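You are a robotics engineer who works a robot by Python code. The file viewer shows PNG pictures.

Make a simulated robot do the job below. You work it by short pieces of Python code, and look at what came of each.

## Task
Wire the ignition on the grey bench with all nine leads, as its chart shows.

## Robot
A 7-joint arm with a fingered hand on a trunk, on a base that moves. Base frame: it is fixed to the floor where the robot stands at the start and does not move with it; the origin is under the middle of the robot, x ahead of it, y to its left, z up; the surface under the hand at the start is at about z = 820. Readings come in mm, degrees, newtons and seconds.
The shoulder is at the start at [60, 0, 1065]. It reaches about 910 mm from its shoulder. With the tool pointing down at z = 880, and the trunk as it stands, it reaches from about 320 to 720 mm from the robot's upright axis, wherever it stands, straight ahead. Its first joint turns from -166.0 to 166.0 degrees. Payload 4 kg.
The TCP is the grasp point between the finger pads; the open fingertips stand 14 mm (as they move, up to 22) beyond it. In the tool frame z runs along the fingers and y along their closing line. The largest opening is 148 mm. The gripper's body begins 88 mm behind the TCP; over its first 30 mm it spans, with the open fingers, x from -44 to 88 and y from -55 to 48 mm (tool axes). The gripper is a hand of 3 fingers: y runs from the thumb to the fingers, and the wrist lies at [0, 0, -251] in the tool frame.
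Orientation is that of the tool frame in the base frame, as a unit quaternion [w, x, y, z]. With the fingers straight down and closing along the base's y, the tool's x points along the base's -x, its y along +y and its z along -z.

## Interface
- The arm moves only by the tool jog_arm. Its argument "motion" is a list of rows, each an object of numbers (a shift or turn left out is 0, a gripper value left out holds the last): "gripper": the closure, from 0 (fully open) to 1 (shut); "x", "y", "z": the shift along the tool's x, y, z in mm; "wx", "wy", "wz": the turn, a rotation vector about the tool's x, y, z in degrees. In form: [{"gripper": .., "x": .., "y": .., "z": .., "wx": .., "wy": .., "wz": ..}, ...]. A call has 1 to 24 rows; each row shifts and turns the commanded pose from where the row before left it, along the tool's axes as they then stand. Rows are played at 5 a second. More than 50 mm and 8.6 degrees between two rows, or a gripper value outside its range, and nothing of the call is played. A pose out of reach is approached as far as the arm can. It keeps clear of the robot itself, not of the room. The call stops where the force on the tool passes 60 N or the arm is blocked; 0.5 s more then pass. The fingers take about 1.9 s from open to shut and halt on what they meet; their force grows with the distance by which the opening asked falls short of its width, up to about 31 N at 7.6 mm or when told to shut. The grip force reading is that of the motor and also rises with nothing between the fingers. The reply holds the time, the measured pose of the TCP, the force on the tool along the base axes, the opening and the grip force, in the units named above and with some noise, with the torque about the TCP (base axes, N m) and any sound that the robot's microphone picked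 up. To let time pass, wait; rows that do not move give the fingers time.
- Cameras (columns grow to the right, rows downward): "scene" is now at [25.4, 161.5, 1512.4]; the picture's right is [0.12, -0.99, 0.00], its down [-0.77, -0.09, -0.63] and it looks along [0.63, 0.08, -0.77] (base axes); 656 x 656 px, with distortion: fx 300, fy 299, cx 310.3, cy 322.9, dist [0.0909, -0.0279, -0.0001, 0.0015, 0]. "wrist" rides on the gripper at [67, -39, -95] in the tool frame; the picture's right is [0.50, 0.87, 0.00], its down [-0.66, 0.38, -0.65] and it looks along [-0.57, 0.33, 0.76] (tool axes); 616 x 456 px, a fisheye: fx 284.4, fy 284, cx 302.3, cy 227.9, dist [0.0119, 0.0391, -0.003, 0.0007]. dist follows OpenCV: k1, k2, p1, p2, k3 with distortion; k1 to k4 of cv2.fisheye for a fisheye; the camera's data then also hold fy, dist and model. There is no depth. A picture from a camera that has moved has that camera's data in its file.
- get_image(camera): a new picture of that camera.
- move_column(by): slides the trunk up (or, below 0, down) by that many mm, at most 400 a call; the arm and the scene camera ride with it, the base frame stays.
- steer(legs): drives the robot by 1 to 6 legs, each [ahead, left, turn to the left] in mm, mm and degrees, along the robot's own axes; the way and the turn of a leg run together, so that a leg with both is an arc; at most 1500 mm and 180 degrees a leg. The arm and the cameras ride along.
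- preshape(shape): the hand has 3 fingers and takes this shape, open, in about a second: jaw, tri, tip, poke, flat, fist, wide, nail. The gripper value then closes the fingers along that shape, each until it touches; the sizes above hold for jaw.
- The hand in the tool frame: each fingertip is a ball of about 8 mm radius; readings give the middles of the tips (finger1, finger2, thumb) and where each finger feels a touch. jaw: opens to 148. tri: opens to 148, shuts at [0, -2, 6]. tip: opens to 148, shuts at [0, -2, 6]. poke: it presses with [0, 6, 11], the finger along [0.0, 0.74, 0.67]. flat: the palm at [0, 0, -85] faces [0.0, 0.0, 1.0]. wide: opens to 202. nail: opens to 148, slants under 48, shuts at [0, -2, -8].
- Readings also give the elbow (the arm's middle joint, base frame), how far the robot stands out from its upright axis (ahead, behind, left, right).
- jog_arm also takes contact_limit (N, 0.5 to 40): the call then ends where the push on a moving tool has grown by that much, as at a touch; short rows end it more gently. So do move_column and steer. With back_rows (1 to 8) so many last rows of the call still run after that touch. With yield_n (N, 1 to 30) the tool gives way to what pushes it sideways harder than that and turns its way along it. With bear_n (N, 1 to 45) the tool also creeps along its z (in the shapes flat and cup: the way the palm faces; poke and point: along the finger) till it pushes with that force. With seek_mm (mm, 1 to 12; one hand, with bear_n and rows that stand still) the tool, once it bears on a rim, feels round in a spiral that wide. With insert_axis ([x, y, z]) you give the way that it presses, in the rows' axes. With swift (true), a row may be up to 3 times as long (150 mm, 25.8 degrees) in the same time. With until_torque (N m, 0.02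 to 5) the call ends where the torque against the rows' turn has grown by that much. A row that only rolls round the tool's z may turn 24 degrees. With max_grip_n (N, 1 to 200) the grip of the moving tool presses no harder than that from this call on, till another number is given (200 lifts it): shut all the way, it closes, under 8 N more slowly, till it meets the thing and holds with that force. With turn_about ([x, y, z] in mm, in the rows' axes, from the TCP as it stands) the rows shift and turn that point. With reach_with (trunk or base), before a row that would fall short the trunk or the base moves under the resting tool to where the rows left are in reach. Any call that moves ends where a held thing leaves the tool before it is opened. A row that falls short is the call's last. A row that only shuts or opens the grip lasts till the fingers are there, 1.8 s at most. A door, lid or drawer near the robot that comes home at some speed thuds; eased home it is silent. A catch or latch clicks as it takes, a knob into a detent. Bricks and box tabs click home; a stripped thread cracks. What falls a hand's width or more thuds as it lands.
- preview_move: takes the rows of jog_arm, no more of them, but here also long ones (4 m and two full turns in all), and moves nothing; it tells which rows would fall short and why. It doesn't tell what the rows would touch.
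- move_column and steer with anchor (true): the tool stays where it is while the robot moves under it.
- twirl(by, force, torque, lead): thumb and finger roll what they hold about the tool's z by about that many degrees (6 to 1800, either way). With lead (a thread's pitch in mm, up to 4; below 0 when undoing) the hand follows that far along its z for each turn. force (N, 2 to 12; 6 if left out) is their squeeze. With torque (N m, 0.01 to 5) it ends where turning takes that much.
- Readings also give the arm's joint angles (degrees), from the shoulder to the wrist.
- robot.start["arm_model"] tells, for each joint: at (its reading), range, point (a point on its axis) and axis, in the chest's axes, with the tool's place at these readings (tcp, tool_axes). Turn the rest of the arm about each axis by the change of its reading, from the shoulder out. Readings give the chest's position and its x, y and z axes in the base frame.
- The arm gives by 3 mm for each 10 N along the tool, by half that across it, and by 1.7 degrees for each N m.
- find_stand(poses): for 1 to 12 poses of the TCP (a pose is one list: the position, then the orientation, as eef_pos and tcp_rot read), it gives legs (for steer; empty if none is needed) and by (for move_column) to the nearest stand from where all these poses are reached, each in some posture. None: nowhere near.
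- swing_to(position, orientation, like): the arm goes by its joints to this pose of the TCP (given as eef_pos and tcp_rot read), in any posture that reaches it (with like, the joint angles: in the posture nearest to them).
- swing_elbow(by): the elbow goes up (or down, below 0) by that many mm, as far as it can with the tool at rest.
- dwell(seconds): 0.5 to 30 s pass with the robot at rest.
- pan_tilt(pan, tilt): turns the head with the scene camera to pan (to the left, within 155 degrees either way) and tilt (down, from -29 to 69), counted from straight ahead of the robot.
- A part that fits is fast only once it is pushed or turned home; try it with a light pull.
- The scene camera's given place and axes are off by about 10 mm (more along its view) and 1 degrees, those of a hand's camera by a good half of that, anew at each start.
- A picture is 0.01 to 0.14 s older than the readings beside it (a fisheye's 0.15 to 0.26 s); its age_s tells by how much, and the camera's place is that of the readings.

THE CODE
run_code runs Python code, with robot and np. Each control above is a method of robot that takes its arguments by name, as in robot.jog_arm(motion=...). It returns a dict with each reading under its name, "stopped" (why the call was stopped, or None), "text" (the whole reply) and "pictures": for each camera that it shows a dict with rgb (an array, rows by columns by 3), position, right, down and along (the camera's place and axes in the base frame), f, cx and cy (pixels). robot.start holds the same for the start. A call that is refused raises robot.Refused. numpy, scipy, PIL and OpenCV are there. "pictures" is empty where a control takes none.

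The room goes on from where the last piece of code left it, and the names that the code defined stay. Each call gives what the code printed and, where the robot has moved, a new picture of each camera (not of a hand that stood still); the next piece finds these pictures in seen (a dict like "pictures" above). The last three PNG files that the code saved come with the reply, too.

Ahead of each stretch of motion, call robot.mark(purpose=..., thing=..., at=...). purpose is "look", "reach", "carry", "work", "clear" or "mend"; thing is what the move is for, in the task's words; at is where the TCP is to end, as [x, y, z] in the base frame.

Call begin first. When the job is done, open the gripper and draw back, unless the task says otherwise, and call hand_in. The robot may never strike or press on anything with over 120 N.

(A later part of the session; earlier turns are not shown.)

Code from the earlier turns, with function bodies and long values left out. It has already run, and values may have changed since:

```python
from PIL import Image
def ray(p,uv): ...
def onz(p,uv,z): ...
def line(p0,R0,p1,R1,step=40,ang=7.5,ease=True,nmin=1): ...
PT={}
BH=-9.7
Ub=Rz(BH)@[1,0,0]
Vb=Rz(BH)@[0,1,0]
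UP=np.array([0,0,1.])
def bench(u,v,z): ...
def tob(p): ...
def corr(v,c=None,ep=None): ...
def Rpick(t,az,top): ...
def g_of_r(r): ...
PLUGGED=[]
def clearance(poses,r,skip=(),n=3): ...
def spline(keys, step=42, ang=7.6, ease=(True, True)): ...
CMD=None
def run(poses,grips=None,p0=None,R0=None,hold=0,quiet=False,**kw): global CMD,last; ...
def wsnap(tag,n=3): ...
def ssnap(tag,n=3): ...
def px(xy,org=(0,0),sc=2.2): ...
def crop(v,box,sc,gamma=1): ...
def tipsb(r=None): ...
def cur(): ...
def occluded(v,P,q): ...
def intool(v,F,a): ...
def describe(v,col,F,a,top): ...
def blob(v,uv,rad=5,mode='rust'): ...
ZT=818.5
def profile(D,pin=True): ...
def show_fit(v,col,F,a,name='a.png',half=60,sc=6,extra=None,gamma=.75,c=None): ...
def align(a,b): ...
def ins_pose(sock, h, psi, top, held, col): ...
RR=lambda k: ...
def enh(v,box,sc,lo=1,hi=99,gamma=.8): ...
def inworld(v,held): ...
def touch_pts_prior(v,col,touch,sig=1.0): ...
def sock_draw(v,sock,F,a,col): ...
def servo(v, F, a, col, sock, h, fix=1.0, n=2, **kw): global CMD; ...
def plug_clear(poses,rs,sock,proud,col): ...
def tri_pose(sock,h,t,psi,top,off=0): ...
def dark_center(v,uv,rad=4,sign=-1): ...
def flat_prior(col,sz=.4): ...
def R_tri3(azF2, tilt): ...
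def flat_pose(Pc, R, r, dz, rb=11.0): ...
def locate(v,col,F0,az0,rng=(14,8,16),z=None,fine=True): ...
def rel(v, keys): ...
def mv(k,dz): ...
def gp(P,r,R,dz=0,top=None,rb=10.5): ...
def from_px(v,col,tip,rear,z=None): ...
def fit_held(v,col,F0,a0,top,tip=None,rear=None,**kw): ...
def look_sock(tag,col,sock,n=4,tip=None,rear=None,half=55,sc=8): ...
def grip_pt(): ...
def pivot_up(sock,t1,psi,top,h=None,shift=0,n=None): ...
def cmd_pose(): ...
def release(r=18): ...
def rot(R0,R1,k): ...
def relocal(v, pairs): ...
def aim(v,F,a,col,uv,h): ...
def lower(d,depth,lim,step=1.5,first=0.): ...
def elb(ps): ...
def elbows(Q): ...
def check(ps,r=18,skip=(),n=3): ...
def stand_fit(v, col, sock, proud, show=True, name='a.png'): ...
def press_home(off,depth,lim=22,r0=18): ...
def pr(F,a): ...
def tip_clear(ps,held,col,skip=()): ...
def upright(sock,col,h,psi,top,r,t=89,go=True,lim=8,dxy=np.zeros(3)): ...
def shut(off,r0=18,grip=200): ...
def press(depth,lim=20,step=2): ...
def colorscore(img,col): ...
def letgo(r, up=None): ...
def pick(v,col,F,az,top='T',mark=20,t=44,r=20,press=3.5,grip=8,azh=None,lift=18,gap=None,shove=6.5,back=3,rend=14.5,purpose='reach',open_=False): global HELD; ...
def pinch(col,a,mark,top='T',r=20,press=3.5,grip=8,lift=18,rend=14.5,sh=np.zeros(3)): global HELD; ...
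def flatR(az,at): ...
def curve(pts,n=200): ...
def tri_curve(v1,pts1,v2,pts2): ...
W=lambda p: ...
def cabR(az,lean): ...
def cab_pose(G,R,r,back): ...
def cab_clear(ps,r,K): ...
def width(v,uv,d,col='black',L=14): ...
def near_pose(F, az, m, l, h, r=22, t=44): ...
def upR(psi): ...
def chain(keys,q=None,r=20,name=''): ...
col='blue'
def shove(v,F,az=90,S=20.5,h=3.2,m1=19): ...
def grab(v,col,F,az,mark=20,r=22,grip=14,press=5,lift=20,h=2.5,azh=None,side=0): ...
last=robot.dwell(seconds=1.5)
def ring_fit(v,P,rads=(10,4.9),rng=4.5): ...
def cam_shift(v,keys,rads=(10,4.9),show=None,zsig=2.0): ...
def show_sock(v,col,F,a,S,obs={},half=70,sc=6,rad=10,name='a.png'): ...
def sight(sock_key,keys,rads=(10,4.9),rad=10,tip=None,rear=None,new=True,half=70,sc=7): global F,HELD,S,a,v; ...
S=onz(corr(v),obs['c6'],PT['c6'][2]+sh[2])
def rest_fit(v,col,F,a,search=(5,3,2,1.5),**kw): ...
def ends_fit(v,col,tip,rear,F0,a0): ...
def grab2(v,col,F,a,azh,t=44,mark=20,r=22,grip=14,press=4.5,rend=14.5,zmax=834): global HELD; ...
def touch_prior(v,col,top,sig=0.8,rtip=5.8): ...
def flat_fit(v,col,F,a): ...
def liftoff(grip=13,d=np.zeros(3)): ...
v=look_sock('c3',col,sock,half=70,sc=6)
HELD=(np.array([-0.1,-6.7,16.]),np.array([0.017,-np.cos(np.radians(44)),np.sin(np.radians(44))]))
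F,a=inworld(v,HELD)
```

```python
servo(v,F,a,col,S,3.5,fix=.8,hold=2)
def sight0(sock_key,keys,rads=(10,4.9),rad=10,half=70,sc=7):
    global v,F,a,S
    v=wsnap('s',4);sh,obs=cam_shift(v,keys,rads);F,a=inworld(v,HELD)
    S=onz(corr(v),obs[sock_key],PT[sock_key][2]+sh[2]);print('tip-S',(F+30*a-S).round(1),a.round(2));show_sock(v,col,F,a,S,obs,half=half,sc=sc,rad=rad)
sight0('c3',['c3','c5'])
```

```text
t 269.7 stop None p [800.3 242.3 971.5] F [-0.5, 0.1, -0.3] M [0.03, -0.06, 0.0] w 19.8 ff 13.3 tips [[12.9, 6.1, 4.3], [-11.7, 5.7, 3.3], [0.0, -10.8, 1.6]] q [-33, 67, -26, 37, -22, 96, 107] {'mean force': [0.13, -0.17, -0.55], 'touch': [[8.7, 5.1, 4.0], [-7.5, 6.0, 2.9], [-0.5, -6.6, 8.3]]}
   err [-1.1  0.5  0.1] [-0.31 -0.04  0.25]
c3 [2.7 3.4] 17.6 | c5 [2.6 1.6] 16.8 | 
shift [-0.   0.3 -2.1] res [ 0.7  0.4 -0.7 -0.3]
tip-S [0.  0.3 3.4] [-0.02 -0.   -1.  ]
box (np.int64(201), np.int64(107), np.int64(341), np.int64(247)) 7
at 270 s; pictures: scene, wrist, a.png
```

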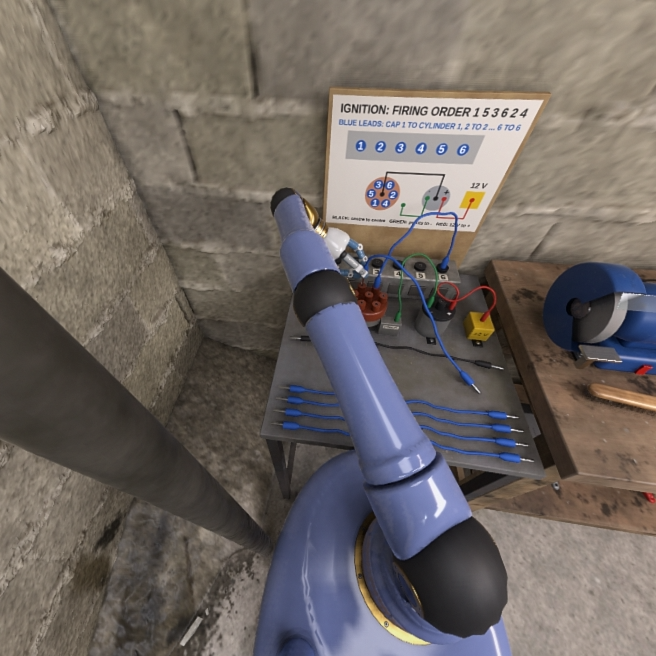

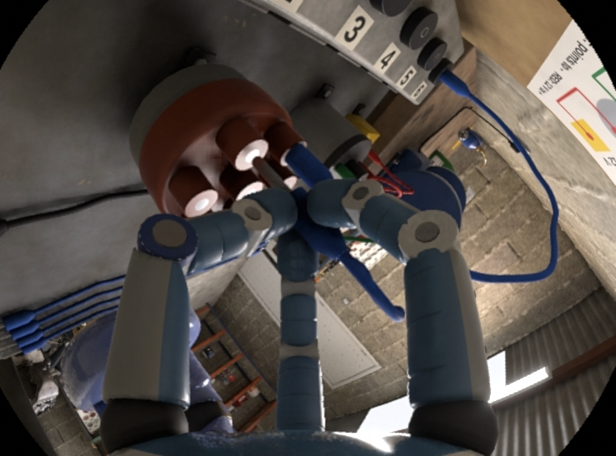

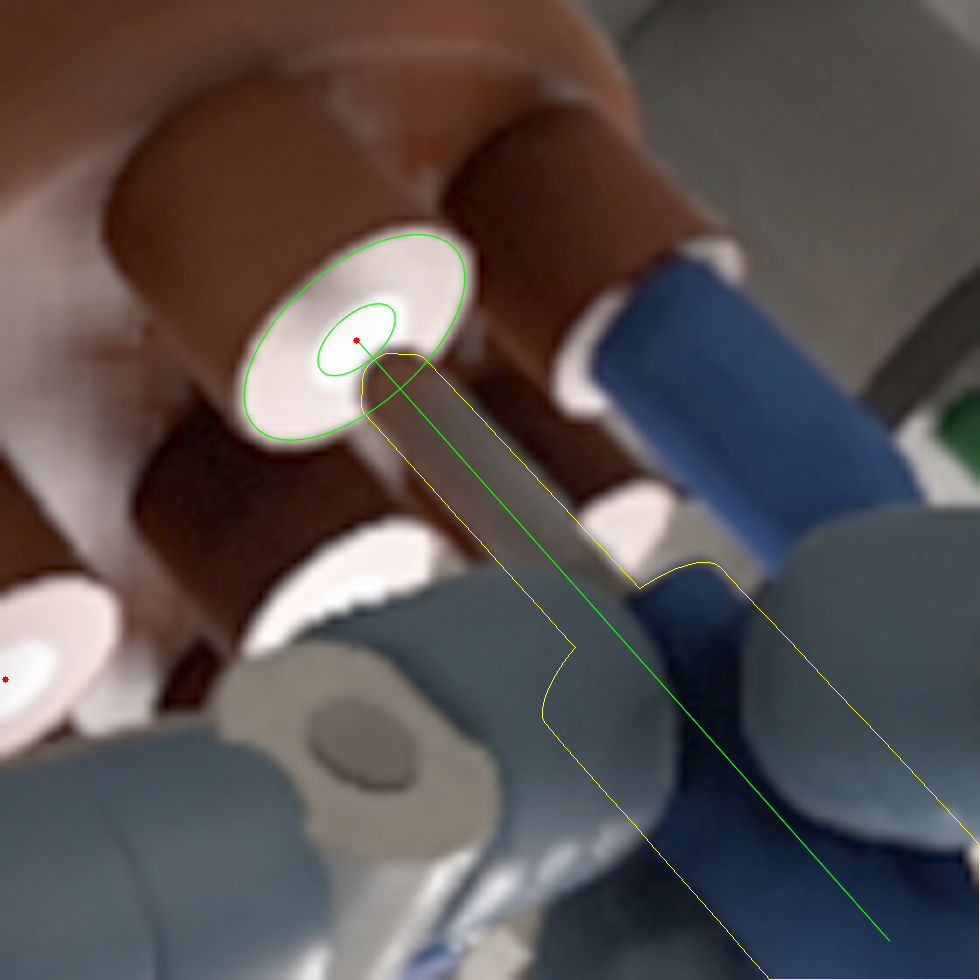

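```python
lower(np.zeros(3),19,3.5,step=2)
v=wsnap('s',4);F,a=inworld(v,HELD);uv,c,_=ring_fit(v,PT['c3'],rads=(10,));S=PT['c3']+c;print((F+30*a-S).round(1));show_sock(v,col,F,a,S,{},half=70,sc=7)
for psi2 in (90,100,110,120):
    ps=line(*cur(),*tri_pose(PT['c3'],37,89,psi2,'T'),step=4,ang=7.5);print(psi2,clearance(ps,21),clearance([tri_pose(PT['c3'],15,89,psi2,'T')],13),clearance([tri_pose(PT['c3'],17,89,psi2,'T')],21))
```

```text
t 272.4 stop stopped in row 11: the force on the tool changed by as much as was asked; the commanded pose now lies on the row's line, as far along as the tool got p [800.1 243.7 959.1] F [-0.4, -0.7, 0.4] M [0.06, -0.02, 0.02] w 20.0 ff 13.3 tips [[13.9, 5.3, 3.2], [-13.0, 4.8, 2.6], [0.5, -8.1, 1.5]] q [-34, 68, -26, 38, -21, 94, 108] {'touch': [[6.2, 4.0, 4.2], [-7.0, 4.7, 4.4], [-0.7, -6.4, 8.3]], 'stopped in row 11': "the force on the tool changed by as much as was asked; the commanded pose now lies on the row's line, as far along as the tool got"}
   err [-0.1  1.2  6.7] [ 0.05 -0.    0.04]
moved [ -0.5   0.7 -13.9]
[ -0.1   1.3 -11.1]
box (np.int64(210), np.int64(115), np.int64(350), np.int64(255)) 7
90 [('twc3', (10.5, 0, 0)), ('plc6', (16.9, 7, 16)), ('twc5', (18.7, 0, 0))] [('twc3', (7.1, 0, 0)), ('twc0', (13.5, 0, 16)), ('plc6', (15.5, 0, 17))] [('twc0', (10.8, 0, 16)), ('twc3', (11.9, 0, 0)), ('plc6', (16.1, 0, 17))]
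100 [('twc3', (10.6, 0, 0)), ('plc6', (13.3, 7, 16)), ('twc5', (18.6, 0, 0))] [('twc3', (7.1, 0, 0)), ('plc6', (11.3, 0, 18)), ('twc0', (13.7, 0, 16))] [('twc0', (11.1, 0, 16)), ('plc6', (11.7, 0, 17)), ('twc3', (11.9, 0, 0))]
110 [('plc6', (9.7, 7, 16)), ('twc3', (10.5, 0, 0)), ('twc5', (18.4, 0, 0))] [('plc6', (7.0, 0, 18)), ('twc3', (7.1, 0, 0)), ('twc0', (14.4, 0, 16))] [('plc6', (7.3, 0, 17)), ('twc0', (11.9, 0, 16)), ('twc3', (11.9, 0, 0))]
120 [('plc6', (6.4, 8, 16)), ('twc3', (10.4, 0, 0)), ('twc5', (18.2, 0, 0))] [('plc6', (2.9, 0, 18)), ('twc3', (7.1, 0, 0)), ('twc6', (15.1, 0, 16))] [('plc6', (2.4, 0, 18)), ('twc3', (11.9, 0, 0)), ('twc5', (13.1, 0, 0))]
at 272 s; pictures: scene, wrist, a.png
```

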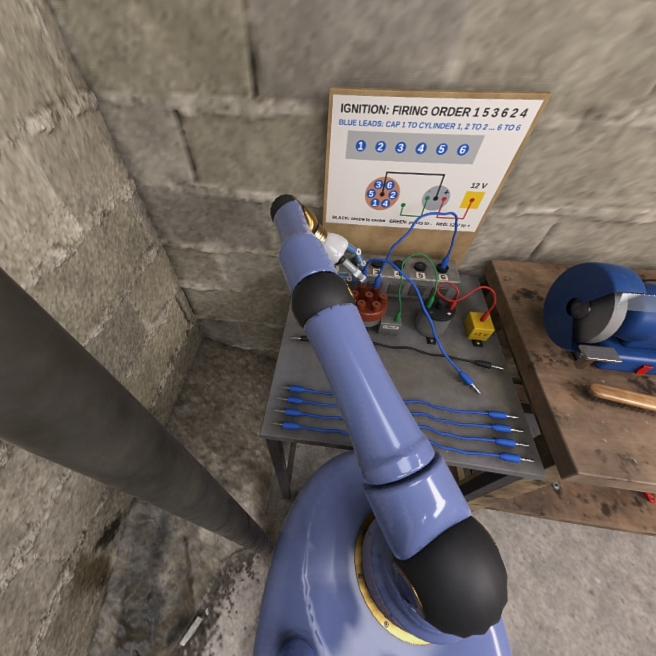

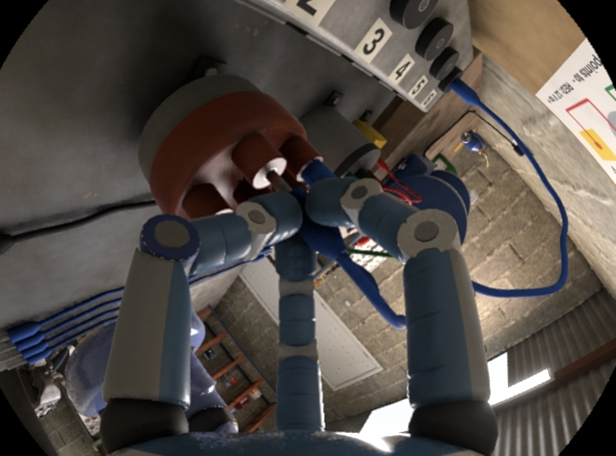

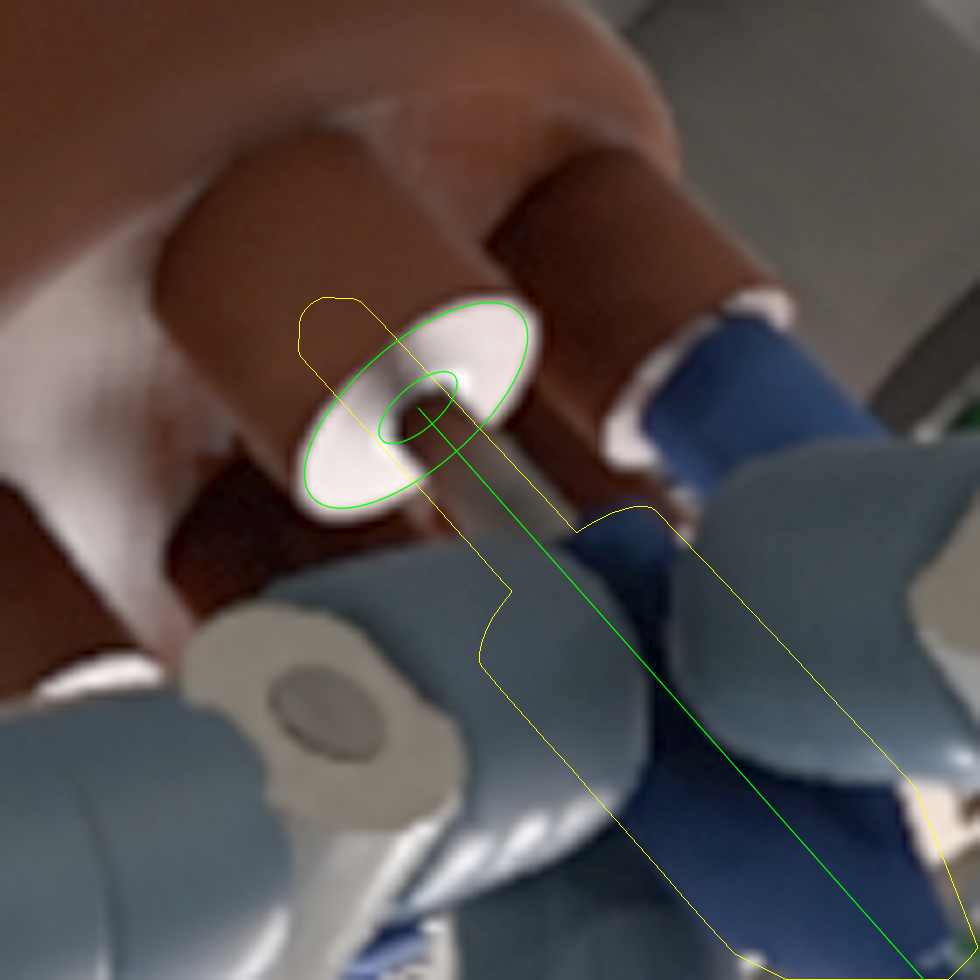

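```python
v=upright(PT['c3'],col,19+18,92,'T',21,t=87,dxy=np.array([0,1.5,0]))
sh,obs=cam_shift(v,['c3','c5'])
S=onz(corr(v),obs['c3'],PT['c3'][2]+sh[2]);C=v['tcp']+v['R']@[0,0,6.];off=S-C;print(off)
F,a,off2=stand_fit(v,col,S,19)
```

```text
n 8 q end [-14.  46. -10.  60.   4.  74.  94.   0.] qmin [-33.  46. -25.  42. -20.  74.  94.] qmax [-14.  65. -10.  60.   4.  92. 108.   0.] pole min 285.0 end 336.0 elbow [ 480.  269. 1272.]
[('twc3', (11.0, 0, 0)), ('plc6', (17.6, 7, 16)), ('twc5', (18.5, 0, 0))]
[2.3, 2.6, 3.0, 3.4, 3.9, 4.4, 4.8, 5.0]
t 275.6 stop None p [799.5 234.3 969.1] F [0.1, -0.1, 0.2] M [0.01, 0.01, -0.03] w 25.1 ff 0.1 tips [[15.3, 6.1, 4.0], [-16.1, 5.6, 3.2], [0.5, -11.3, 1.4]] q [-14, 46, -10, 60, 4, 74, 94] {'touch': [None, None, [0.4, -3.2, 1.6]]}
   err [ 1.3 -0.2  1.4] [-0.07 -0.18  0.14]
c3 [0.  1.3] 8.1 | c5 [-1.3  1.6] 10.3 | 
shift [1.  1.9 2.3] res [-0.1  0.5  0.1 -0.7]
[ -0.03   0.64 -36.1 ]
(29, 0.29) F-sock [-0.3 -1.5 19.5] a [-0.03  0.01 -1.  ] grip at 16.6 offset [ 0.2 -1.1 -0. ] tool [0.3 1.  0.1]
box (np.int64(231), np.int64(132), np.int64(371), np.int64(272)) sc 5
at 276 s; pictures: scene, wrist, a.png
```

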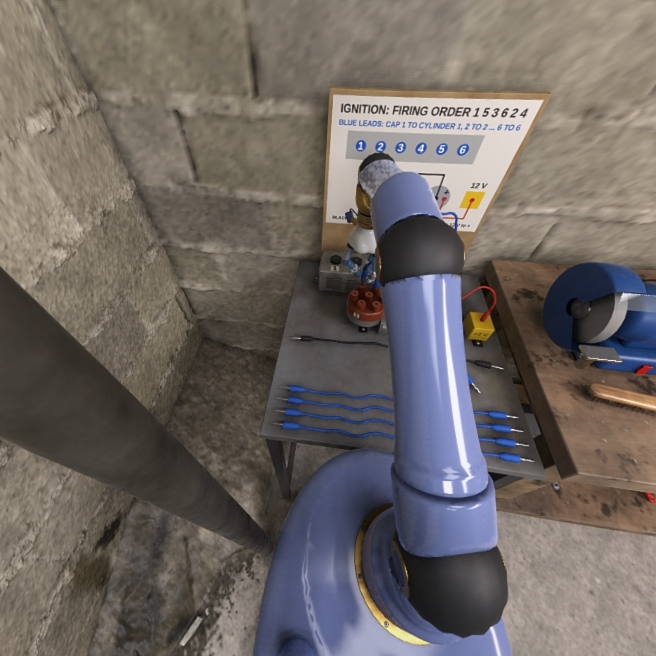

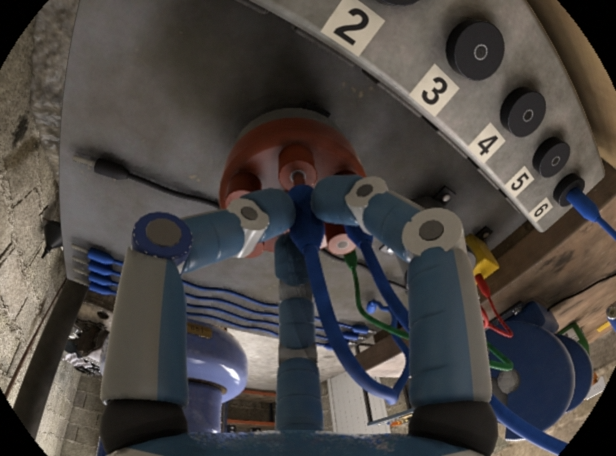

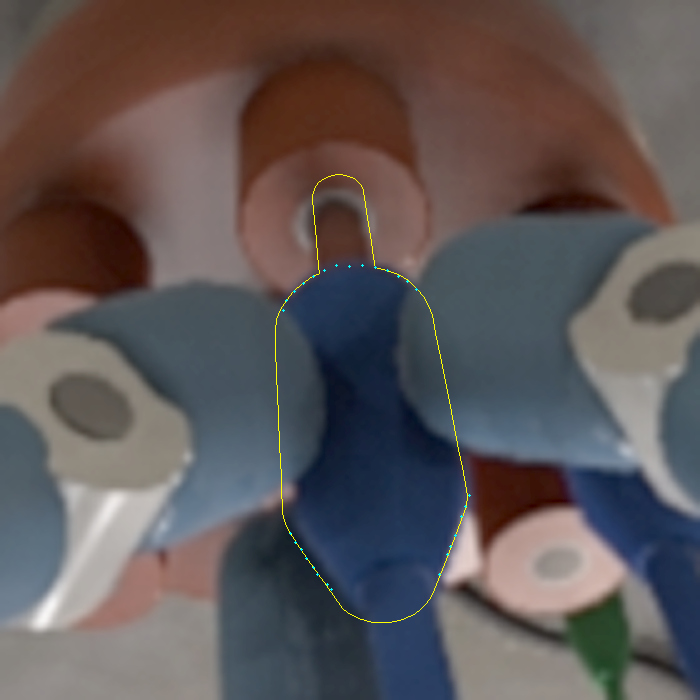

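```python
def shut(off,grip=200):
    p0,R0=cmd_pose();p1=p0+off
    run([(p1,R0),(p1,R0)],[1,1],p0,R0,max_grip_n=grip,quiet=True);T=np.array(last['fingertips']);rr=np.hypot(T[:,0],T[:,1])
    print('shut',last['force'],last['finger_force'],last.get('touch'),'r',rr.round(1),'z',T[:,2]);return rr
off[2]=0
rr=shut(0.5*off+np.array([0,0,0.]),28)
if last.get('touch') and all(t is not None for t in last['touch']) and np.ptp(rr)<7: press(28,lim=20,step=2.5)
v=wsnap('s',3);Image.fromarray(crop(v,(230,130,370,290),5,.65)).save('a.png')
```

```text
shut [-0.1, -1.1, 0.5] 28.1 [[5.9, 3.2, 5.4], [-9.7, 2.5, 5.0], [-0.9, -7.3, 3.8]] r [12.4 14.6 13.9] z [4.6 4.7 2.8]
t 279.6 stop None p [799.5 233.9 947.1] F [1.7, -1.0, 18.1] M [-0.04, 0.07, 0.04] w 18.8 ff 28.6 tips [[9.8, 5.3, 4.0], [-12.9, 5.3, 3.9], [0.3, -11.6, 2.2]] q [-14, 47, -10, 62, 4, 71, 94] {'touch': [[5.3, 4.2, 4.1], [-9.1, 3.4, 4.0], [-1.0, -6.3, 1.5]], 'heard': 'snap'}
   err [ 1.  -0.5  9.7] [-0.07 -0.27  0.07]
HEARD snap moved [  0.4   0.2 -20.1]
at 280 s; pictures: scene, wrist, a.png
```

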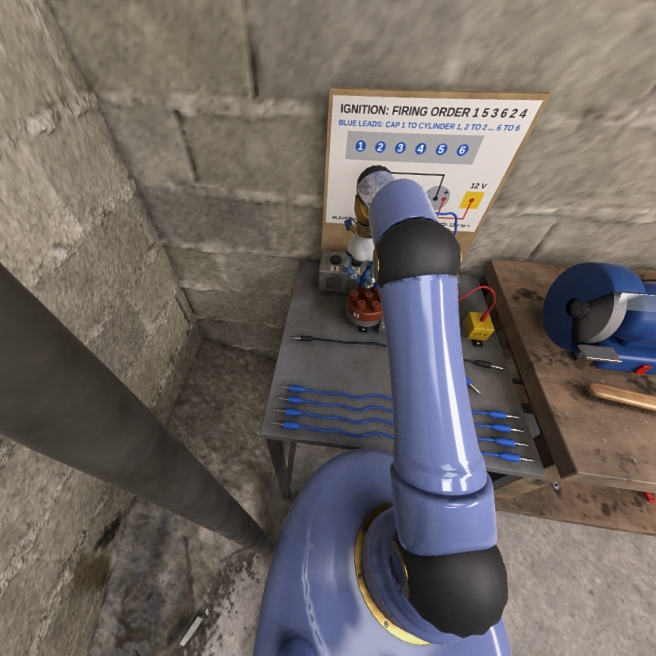

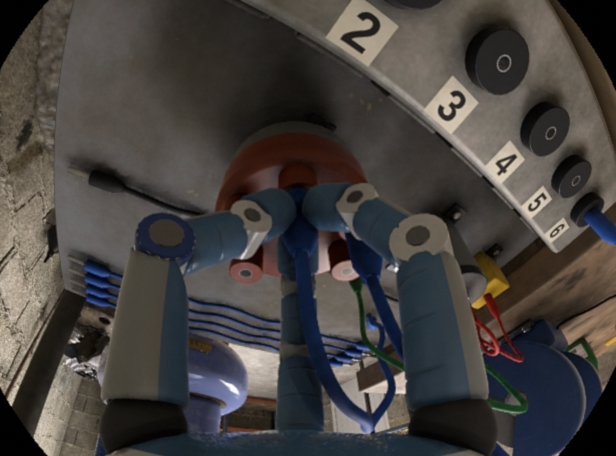

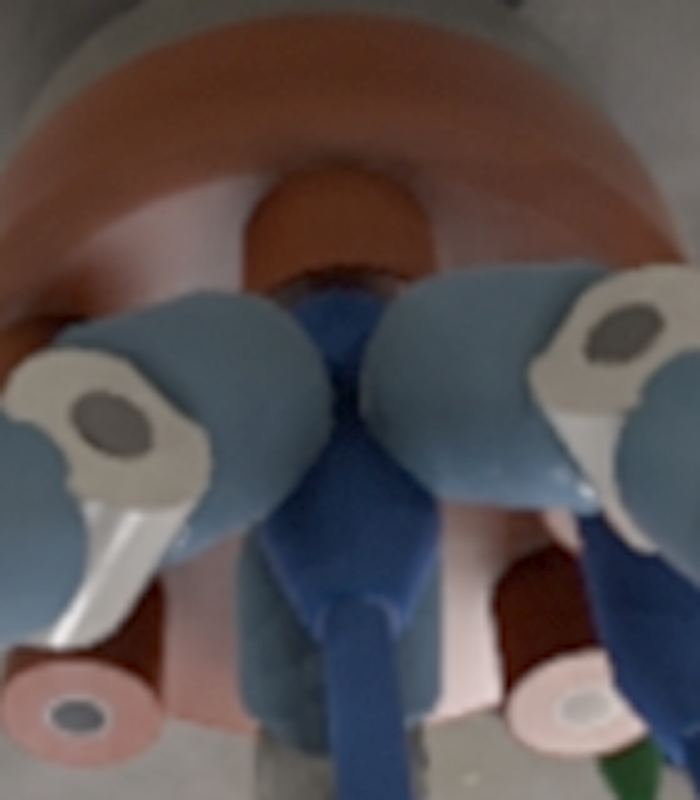

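```python
PLUGGED.append('c3')
s=ssnap('s',3);q=corr(s)
T_=onz(q,(479,393.5),ZT+3);Rr=onz(q,(462,372),ZT+22);a=(T_-Rr)/np.linalg.norm(T_-Rr);F=T_-30*a;az=np.degrees(np.arctan2(a[1],a[0]))-BH;print(tob(T_),tob(Rr),np.linalg.norm(T_-Rr),az)
robot.mark(purpose='clear',thing='blue lead at cap tower 3',at=list(cur()[0]+[0,0,55]+25*Vb))
p0,R0=letgo(22.5)
Rg=Rpick(43,BH+az,'T');C=F-20*a
keys=[(p0,R0),(p0+[0,0,25],R0),(p0+[0,0,48]+14*Vb,R0),(p0+[0,0,56]+42*Vb-25*Ub,upR(103)),(bench(270,80,1000),upR(148)),(bench(180,-90,955),upR(195)),(gp(C,22,Rg,55,'T')-12*Ub,rot(upR(205),Rg,.7)),(gp(C,22,Rg,22,'T'),Rg)]
ps=spline(keys,step=42,ang=8);check(ps,22)
robot.mark(purpose='reach',thing='blue lead from cap 3, other plug',at=list(gp(C,22,Rg,0,'T')))
run(ps,[g_of_r(22.5)]*len(ps),p0,R0,hold=2)
v=wsnap('s',3);s=ssnap('s',3);show_fit(v,col,F,a,half=90,sc=4,gamma=.6);print(tipsb())
```

```text
[ 158.45 -207.04  821.5 ] [ 201.36 -170.06  840.5 ] 59.753655683760776 -139.24382976289405
n 22 q end [  5.  48.  -5.  91. -29.  74. -34.   0.] qmin [-16.  12. -10.  57. -29.  51. -36.] qmax [ 16.  48.   2. 117.   4.  78.  94.   0.] pole min 307.0 end 410.0 elbow [ 475.  180. 1263.]
[('plc3', (5.2, 0, 16)), ('plc6', (17.0, 0, 16)), ('table', (24.5, 21, 8))]
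t 286.7 stop None p [555.3   3.8 865.1] F [-0.5, 0.0, 0.1] M [0.0, 0.01, -0.01] w 29.9 ff 0.0 tips [[18.8, 10.4, 6.1], [-19.2, 11.0, 6.0], [-0.9, -23.0, 5.0]] q [5, 48, -5, 90, -29, 75, -34] {'mean force': [-0.32, -0.08, -0.07]}
   err [1.2 1.6 2.2] [0.14 0.47 0.1 ]
box (np.int64(231), np.int64(107), np.int64(411), np.int64(287)) sc 4
[array([ 182.5, -160.4,  853.7]), array([ 207.8, -188.8,  853.1]), array([ 177.7, -190.8,  877.3])]
at 287 s; pictures: scene, wrist, a.png
```

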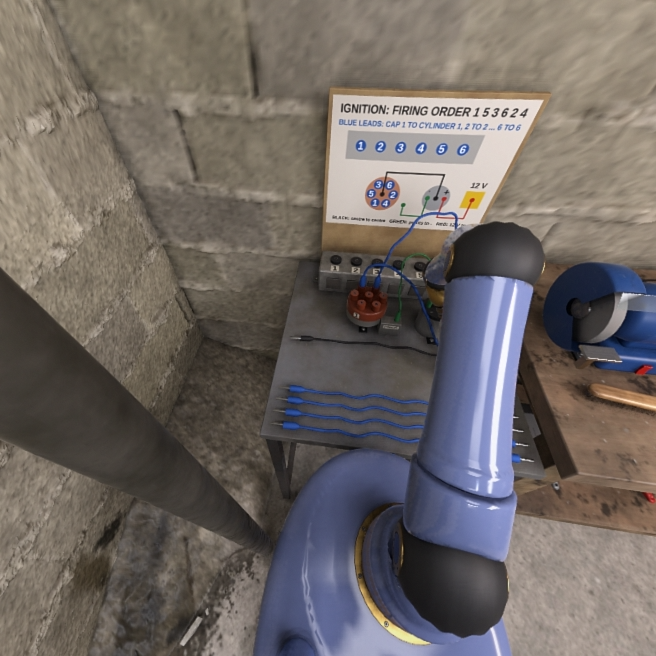

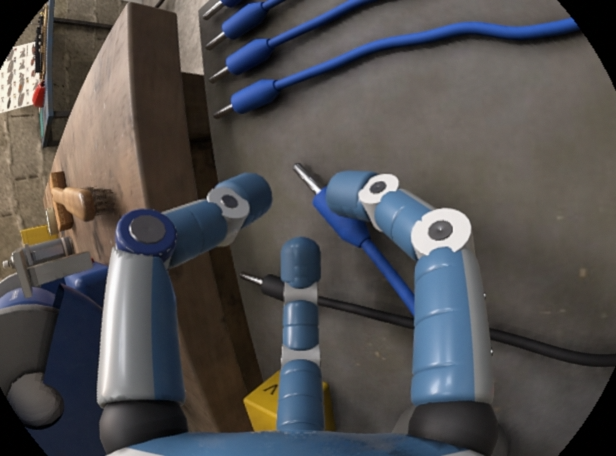

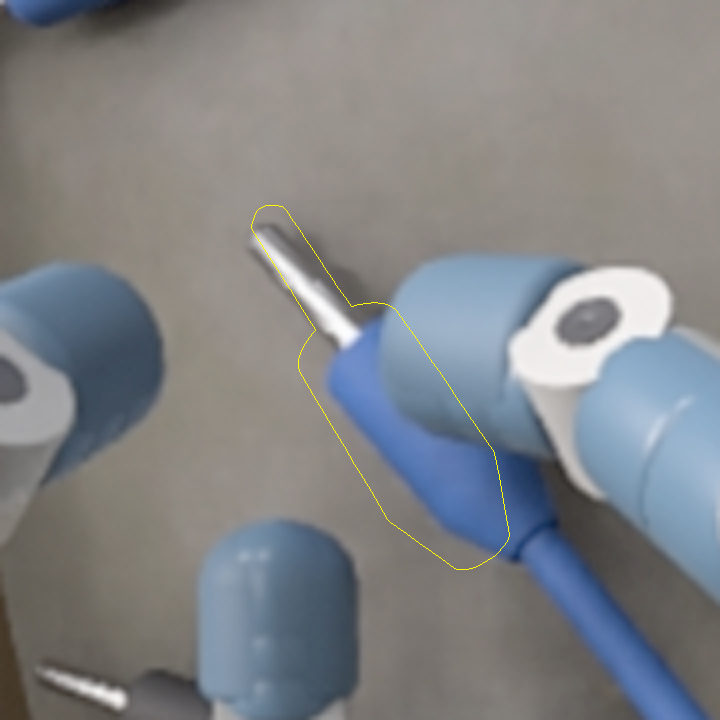

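```python
F,a,az=ends_fit(v,col,px((262,236),(231,107),4),px((534,537),(231,107),4),F,a);show_fit(v,col,F,a,half=90,sc=4,gamma=.6)
Rg=Rpick(43,BH+az,'T');print(clearance([(gp(F-20*a,22,Rg,-5,'T'),Rg)],15,skip=('table',)))
Image.fromarray(crop(s,(340,190,480,330),6,.7)).save('b.png')
def on_vplane(v,uv,A,B):
    q=corr(v);n=np.cross(B-A,UP);d=ray(q,np.array(uv,float));return q['position']+d*((A-q['position'])@n)/(d@n)
for uv in ((383,265),(392,246),(408,228),(420,217),(440,213),(456,216)): print(uv,tob(on_vplane(s,uv,PT['c6'],PT['z6'])).round(0))
```

```text
(81, 0.68) F [ 182. -187.  828.] az -133.7 pitch 13.5 mid z 832.5
box (np.int64(237), np.int64(110), np.int64(417), np.int64(290)) sc 4
[('coilb', (16.7, 0, 25)), ('plminus', (33.0, 0, 28)), ('twcoil', (41.2, 0, 25))]
(383, 265) [397.  45. 995.]
(392, 246) [ 403.   34. 1049.]
(408, 228) [ 421.    7. 1089.]
(420, 217) [ 434.  -15. 1110.]
(440, 213) [ 464.  -65. 1105.]
(456, 216) [ 494. -114. 1082.]
at 287 s; pictures: a.png, b.png
```

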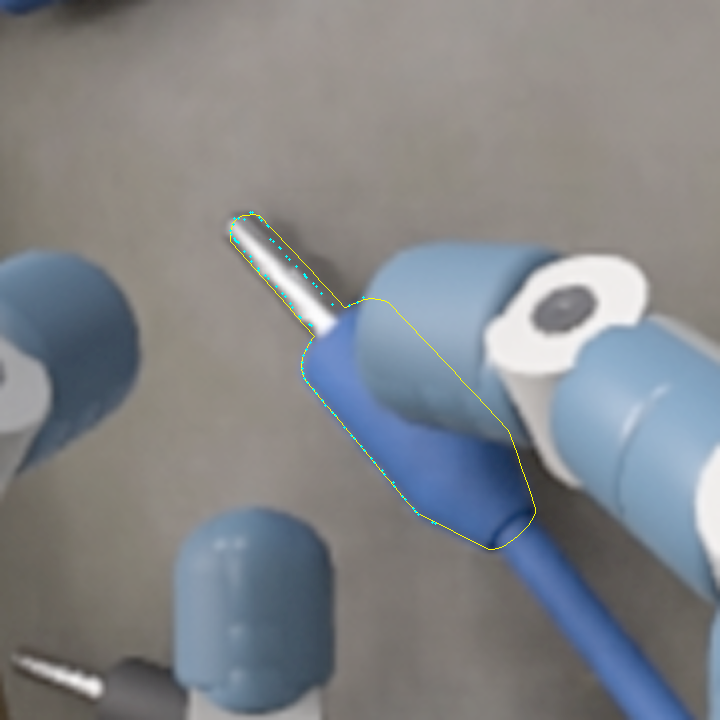

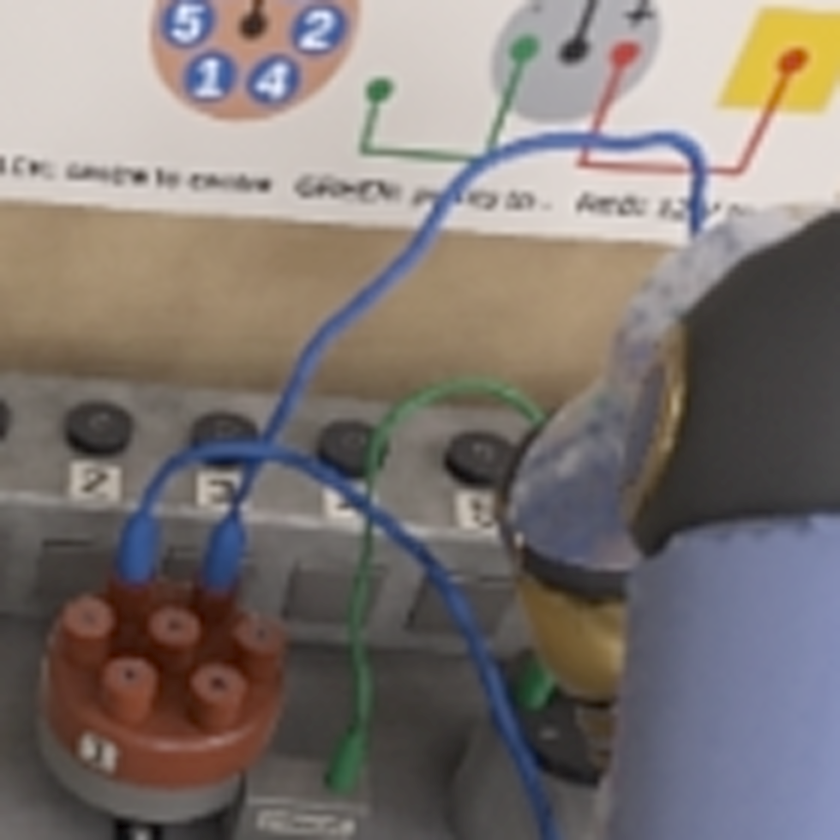

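```python
w=grab2(v,col,F,a,az,t=43,mark=20.5,press=3.5,rend=15,grip=15)
```

```text
touch True [0.7, -1.2, 1.9] [[16.3, 14.0, 14.5], [-16.2, 13.2, 14.5], None] [array([ 182.1, -159.1,  829.3]), array([ 208.3, -187.5,  828.3]), array([ 178.9, -191.4,  852. ])]
shut [-0.4, 0.6, 0.8] 15.0 [[7.5, 4.6, 4.7], [-7.3, 4.1, 3.0], [0.3, -9.9, 6.8]] [array([ 184.3, -166.8,  829.5]), array([ 200.9, -184.8,  829. ]), array([ 183.2, -186.3,  844.1])]
box (np.int64(220), np.int64(122), np.int64(380), np.int64(282)) sc 5
at 290 s; pictures: scene, wrist, a.png
```

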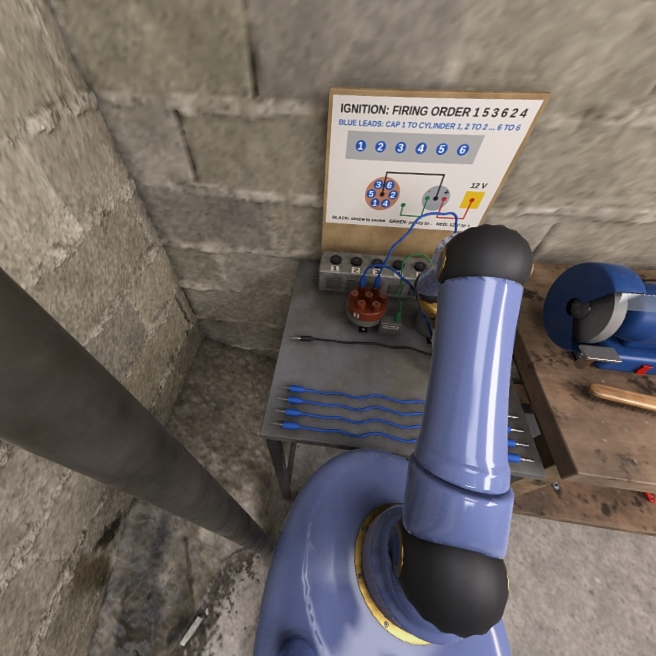

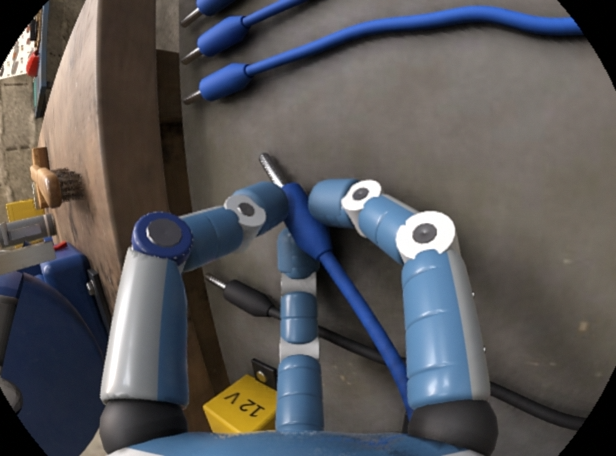

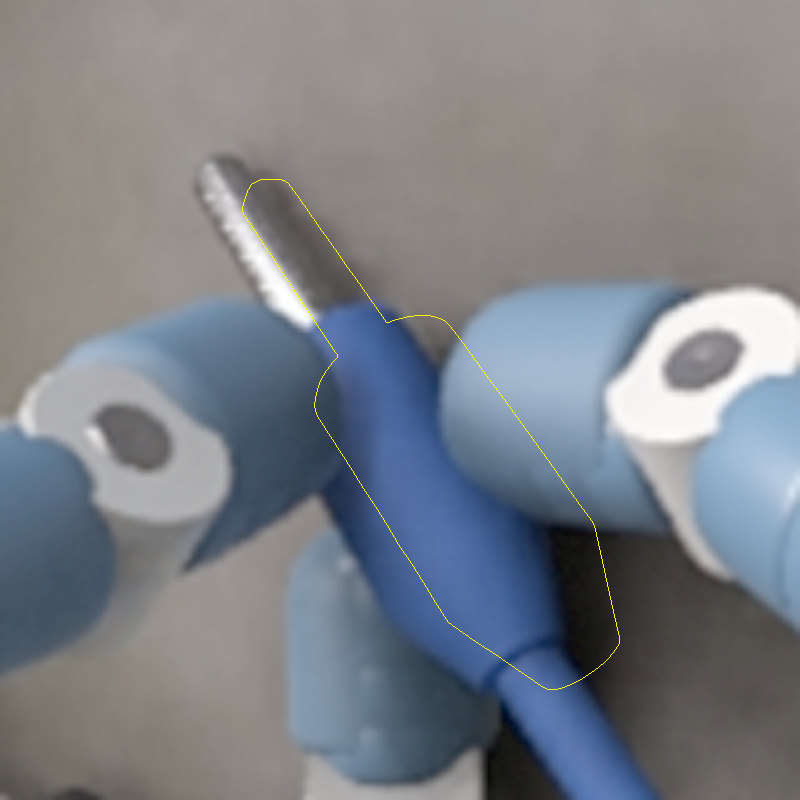

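```python
F,a=fit_held(w,col,*inworld(w,HELD),'T',tip=px((217,169),(220,122),5),rear=px((525,667),(220,122),5));HELD=intool(w,F,a);show_fit(w,col,F,a,half=80,sc=5,gamma=.6,name='b.png')
sock=PT['z3'];psi=185
p0,R0=CMD;p1,R1=ins_pose(sock,95,psi,'T',HELD,col)
keys=[(p0,R0),(p0+[0,0,25]+4*Ub,rot(R0,R1,.1)),(bench(225,-140,955),rot(R0,R1,.5)),(bench(285,-55,1080),rot(R0,R1,.85)),(bench(370,30,1150),R1),(bench(455,48,1145),R1),(p1+[0,0,35]-8*Ub,R1),(p1,R1)]
ps=spline(keys,step=36,ang=7);check(ps,15)
A6=np.array([bench(*x) for x in ((394,50,960),(397,45,995),(403,34,1049),(421,7,1089),(434,-15,1110),(464,-65,1105),(494,-114,1082),(511,-143,1010))])
print(cab_clear(ps,15,A6));print([round(float(np.linalg.norm(curve(A6,80)-(p+R@(HELD[0]+30*HELD[1])),axis=1).min())) for p,R in ps])
robot.mark(purpose='carry',thing='blue lead from cap 3 to cylinder 3',at=list(ins_pose(sock,4,psi,'T',HELD,col)[0]))
```

```text
(74, 0.56) F_tool [ 0.2 -8.2 19.4] t 56.9 skew -1.9 marks [20.6, 19.9, 10.2] dist [13.2, 12.6, 13.5]
box (np.int64(210), np.int64(120), np.int64(370), np.int64(280)) sc 5
n 21 q end [ 1. 38.  7. 65. -7. 44.  1.  0.] qmin [  1.   5.  -5.  63. -31.  44. -34.] qmax [ 16.  47.   8. 107.   3.  67.   1.   0.] pole min 310.0 end 366.0 elbow [ 444.  214. 1306.]
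[('table', (10.5, 0, 8)), ('coilb', (26.8, 0, 24)), ('twcoil', (45.5, 0, 25))]
[86.0, 101.0, 117.0, 135.0, 155.0, 173.0, 182.0, 174.0, 157.0, 143.0, 130.0, 109.0, 93.0, 79.0, 65.0, 50.0, 49.0, 52.0, 33.0, 22.0, 20.0]
[374, 364, 351, 336, 318, 298, 275, 248, 221, 192, 161, 130, 102, 77, 52, 32, 41, 66, 87, 108, 113]
at 290 s; pictures: b.png
```

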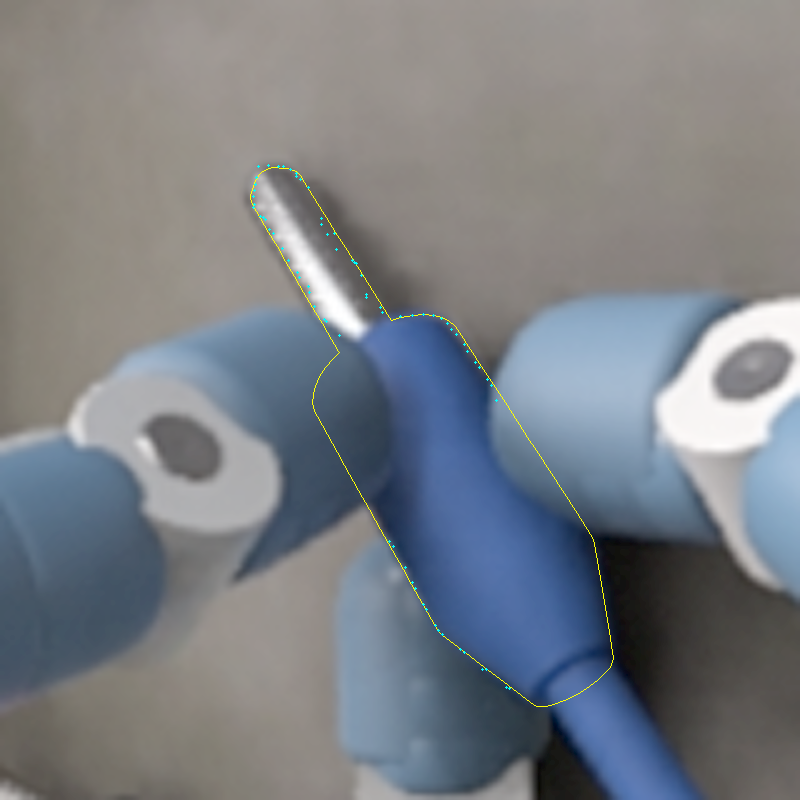

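```python
keys=[(p0,R0),(p0+[0,0,25]+4*Ub,rot(R0,R1,.1)),(bench(225,-145,955),rot(R0,R1,.5)),(bench(285,-70,1085),rot(R0,R1,.8)),(bench(375,15,1168),rot(R0,R1,.95)),(bench(460,35,1155),R1),(p1+[0,0,38]-8*Ub,R1),(p1,R1)]
ps=spline(keys,step=36,ang=7);check(ps,15);print([round(float(np.linalg.norm(curve(A6,80)-(p+R@(HELD[0]+30*HELD[1])),axis=1).min())) for p,R in ps])
run(ps,None,p0,R0,hold=2)
v=wsnap('s',3);s=ssnap('s',3);Image.fromarray(crop(s,(310,150,490,330),5,.7)).save('b.png')
```

```text
n 22 q end [ 0. 38.  6. 65. -6. 44.  1.  0.] qmin [  0.   8.  -5.  62. -31.  44. -34.] qmax [ 16.  47.   7. 106.   2.  67.   1.   0.] pole min 316.0 end 364.0 elbow [ 445.  216. 1306.]
[('table', (10.2, 0, 8)), ('coilb', (26.5, 0, 24)), ('twcoil', (45.3, 0, 25))]
[374, 364, 353, 338, 322, 304, 283, 258, 234, 208, 180, 150, 123, 98, 74, 48, 30, 44, 69, 89, 108, 113]
t 295.8 stop None p [ 901.1  170.1 1058.7] F [-0.2, 0.1, -0.8] M [0.03, 0.02, 0.03] w 18.2 ff 14.8 tips [[12.6, 6.0, 3.2], [-10.2, 6.6, 3.9], [-0.6, -12.3, 3.8]] q [0, 38, 5, 66, -5, 44, 0] {'mean force': [-0.03, 0.1, -0.21], 'touch': [[9.0, 4.1, 4.2], [-5.2, 4.3, 3.2], [1.3, -7.5, 4.6]]}
   err [-1.5  0.5 -0.1] [ 0.25 -0.09  0.04]
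at 296 s; pictures: scene, wrist, b.png
```

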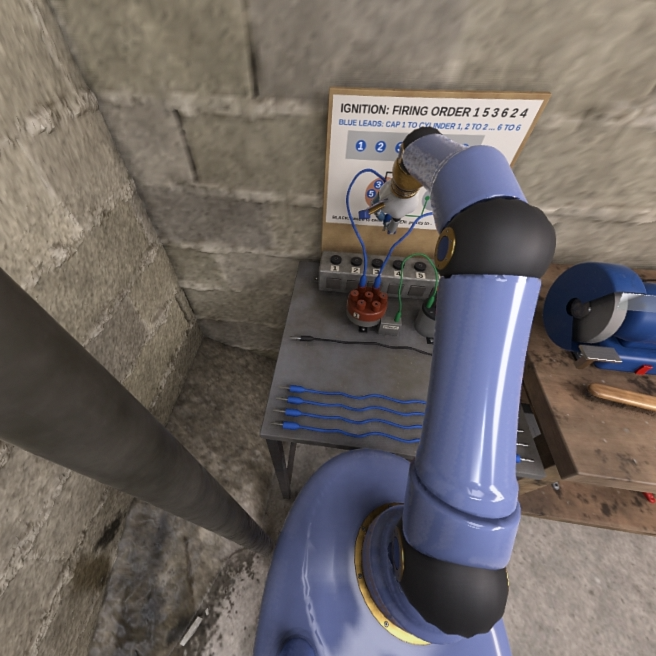

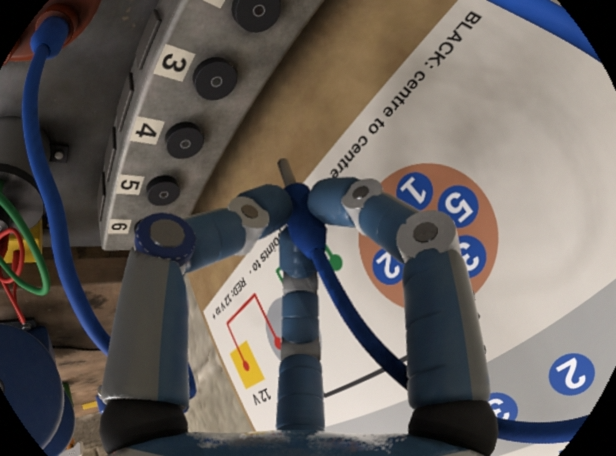

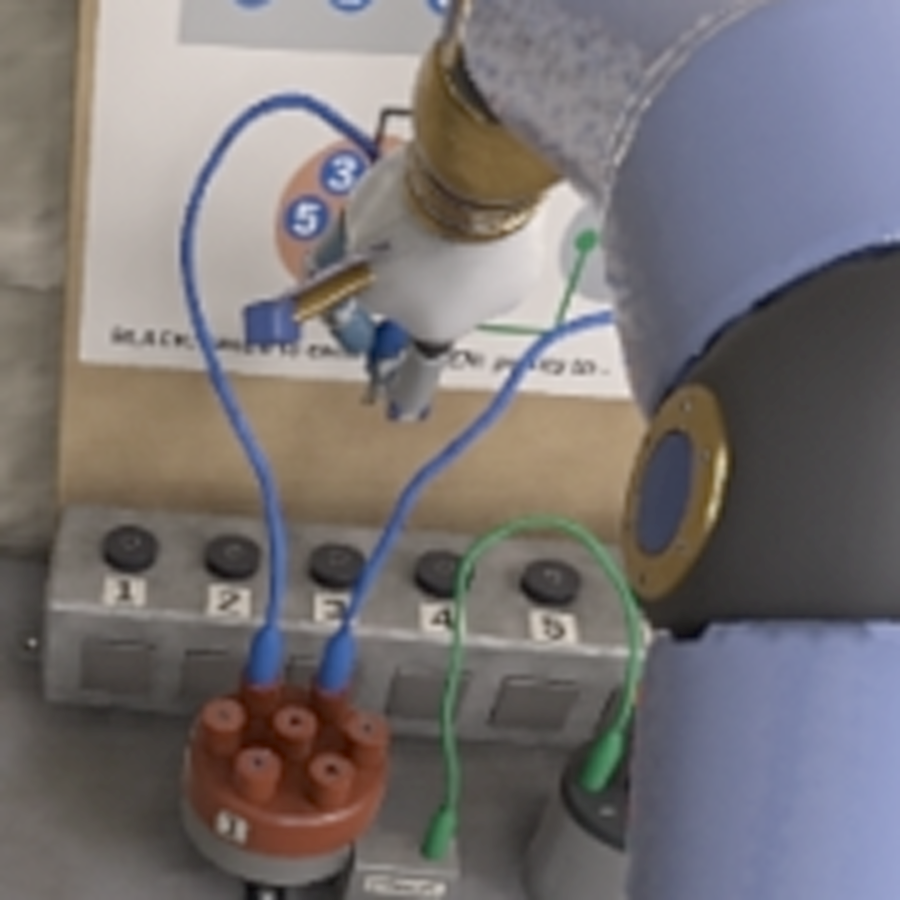

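```python
F,a=fit_held(v,col,*inworld(v,HELD),'T',tip=(282.5,161.5),rear=(316.5,255));HELD=intool(v,F,a);show_fit(v,col,F,a,half=70,sc=6,gamma=.6,name='b.png')
```

```text
(69, 0.51) F_tool [ 0.5 -4.3 20.4] t 72.7 skew -0.1 marks [19.4, 19.0, 13.5] dist [13.0, 12.0, 12.6]
box (np.int64(226), np.int64(131), np.int64(366), np.int64(271)) sc 6
at 296 s; pictures: b.png
```

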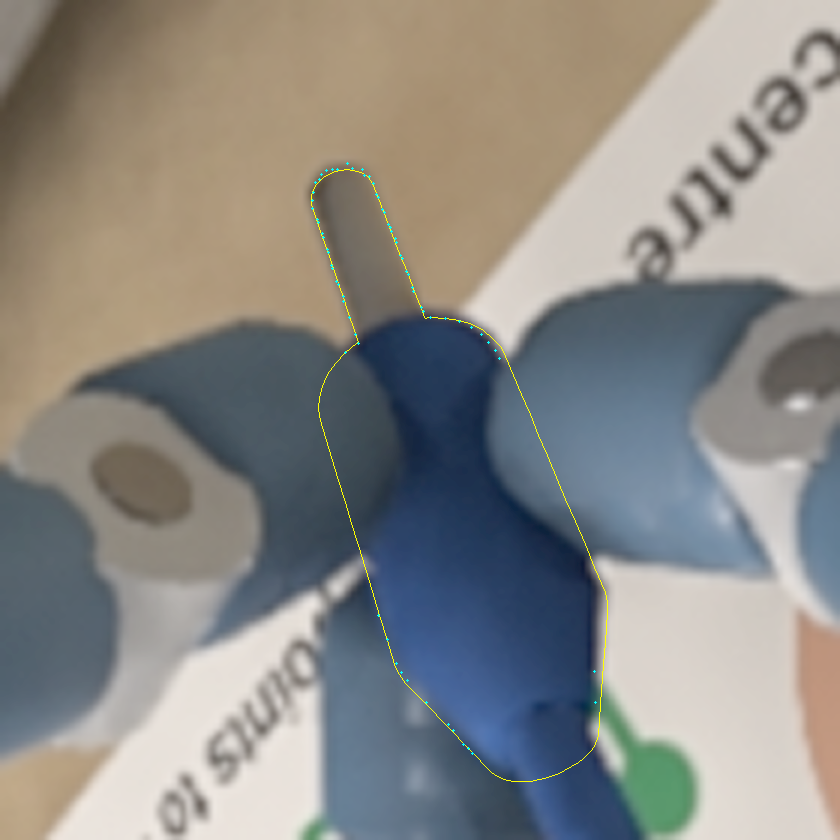

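```python
p0,R0=CMD;psi=180;p1,R1=ins_pose(sock,16,psi,'T',HELD,col)
ps=spline([(p0,R0),(p1+[0,0,30],rot(R0,R1,.75)),(p1,R1)],step=22,ang=5);check(ps,14);print(cab_clear(ps,14,A6))
run(ps,None,p0,R0,hold=2)
sight0('z3',['z3','z4','z2'],rads=(4.8,3.4),rad=17,half=80,sc=6)
```

```text
n 5 q end [-2. 56.  3. 42. -4. 66.  5.  0.] qmin [-2. 40.  3. 42. -5. 47.  1.] qmax [-1. 56.  5. 62. -4. 66.  5.  0.] pole min 366.0 end 396.0 elbow [ 507.  215. 1223.]
[('board', (46.5, 4, 12)), ('well3', (48.8, 4, 0)), ('plc6', (54.5, 4, 4))]
[21.0, 18.0, 16.0, 16.0, 15.0]
t 297.7 stop None p [904.2 169.8 981. ] F [0.5, 0.0, 0.3] M [0.02, 0.0, -0.01] w 17.6 ff 13.0 tips [[11.7, 6.0, 3.4], [-10.8, 6.7, 4.2], [-0.6, -12.3, 3.8]] q [-2, 55, 3, 43, -4, 65, 5] {'mean force': [0.16, -0.47, -0.47], 'touch': [[7.4, 3.4, 4.5], [-6.2, 4.5, 4.4], [1.7, -7.0, 5.3]]}
   err [-0.1  1.1  1.2] [-0.    0.09  0.16]
z3 [ 0.9 -1.8] 15.0 | z4 [-4.8 -4.8] 0.0 | z2 [ 0.3 -1. ] 17.5 | 
shift [-1.3 -0.4  3.4] res [-1.6  0.6  6.3 -0.5  0.1 -0.1]
tip-S [ 0.2  0.9 13.8] [-0. -0. -1.]
box (np.int64(205), np.int64(92), np.int64(365), np.int64(252)) 6
at 298 s; pictures: scene, wrist, a.png
```

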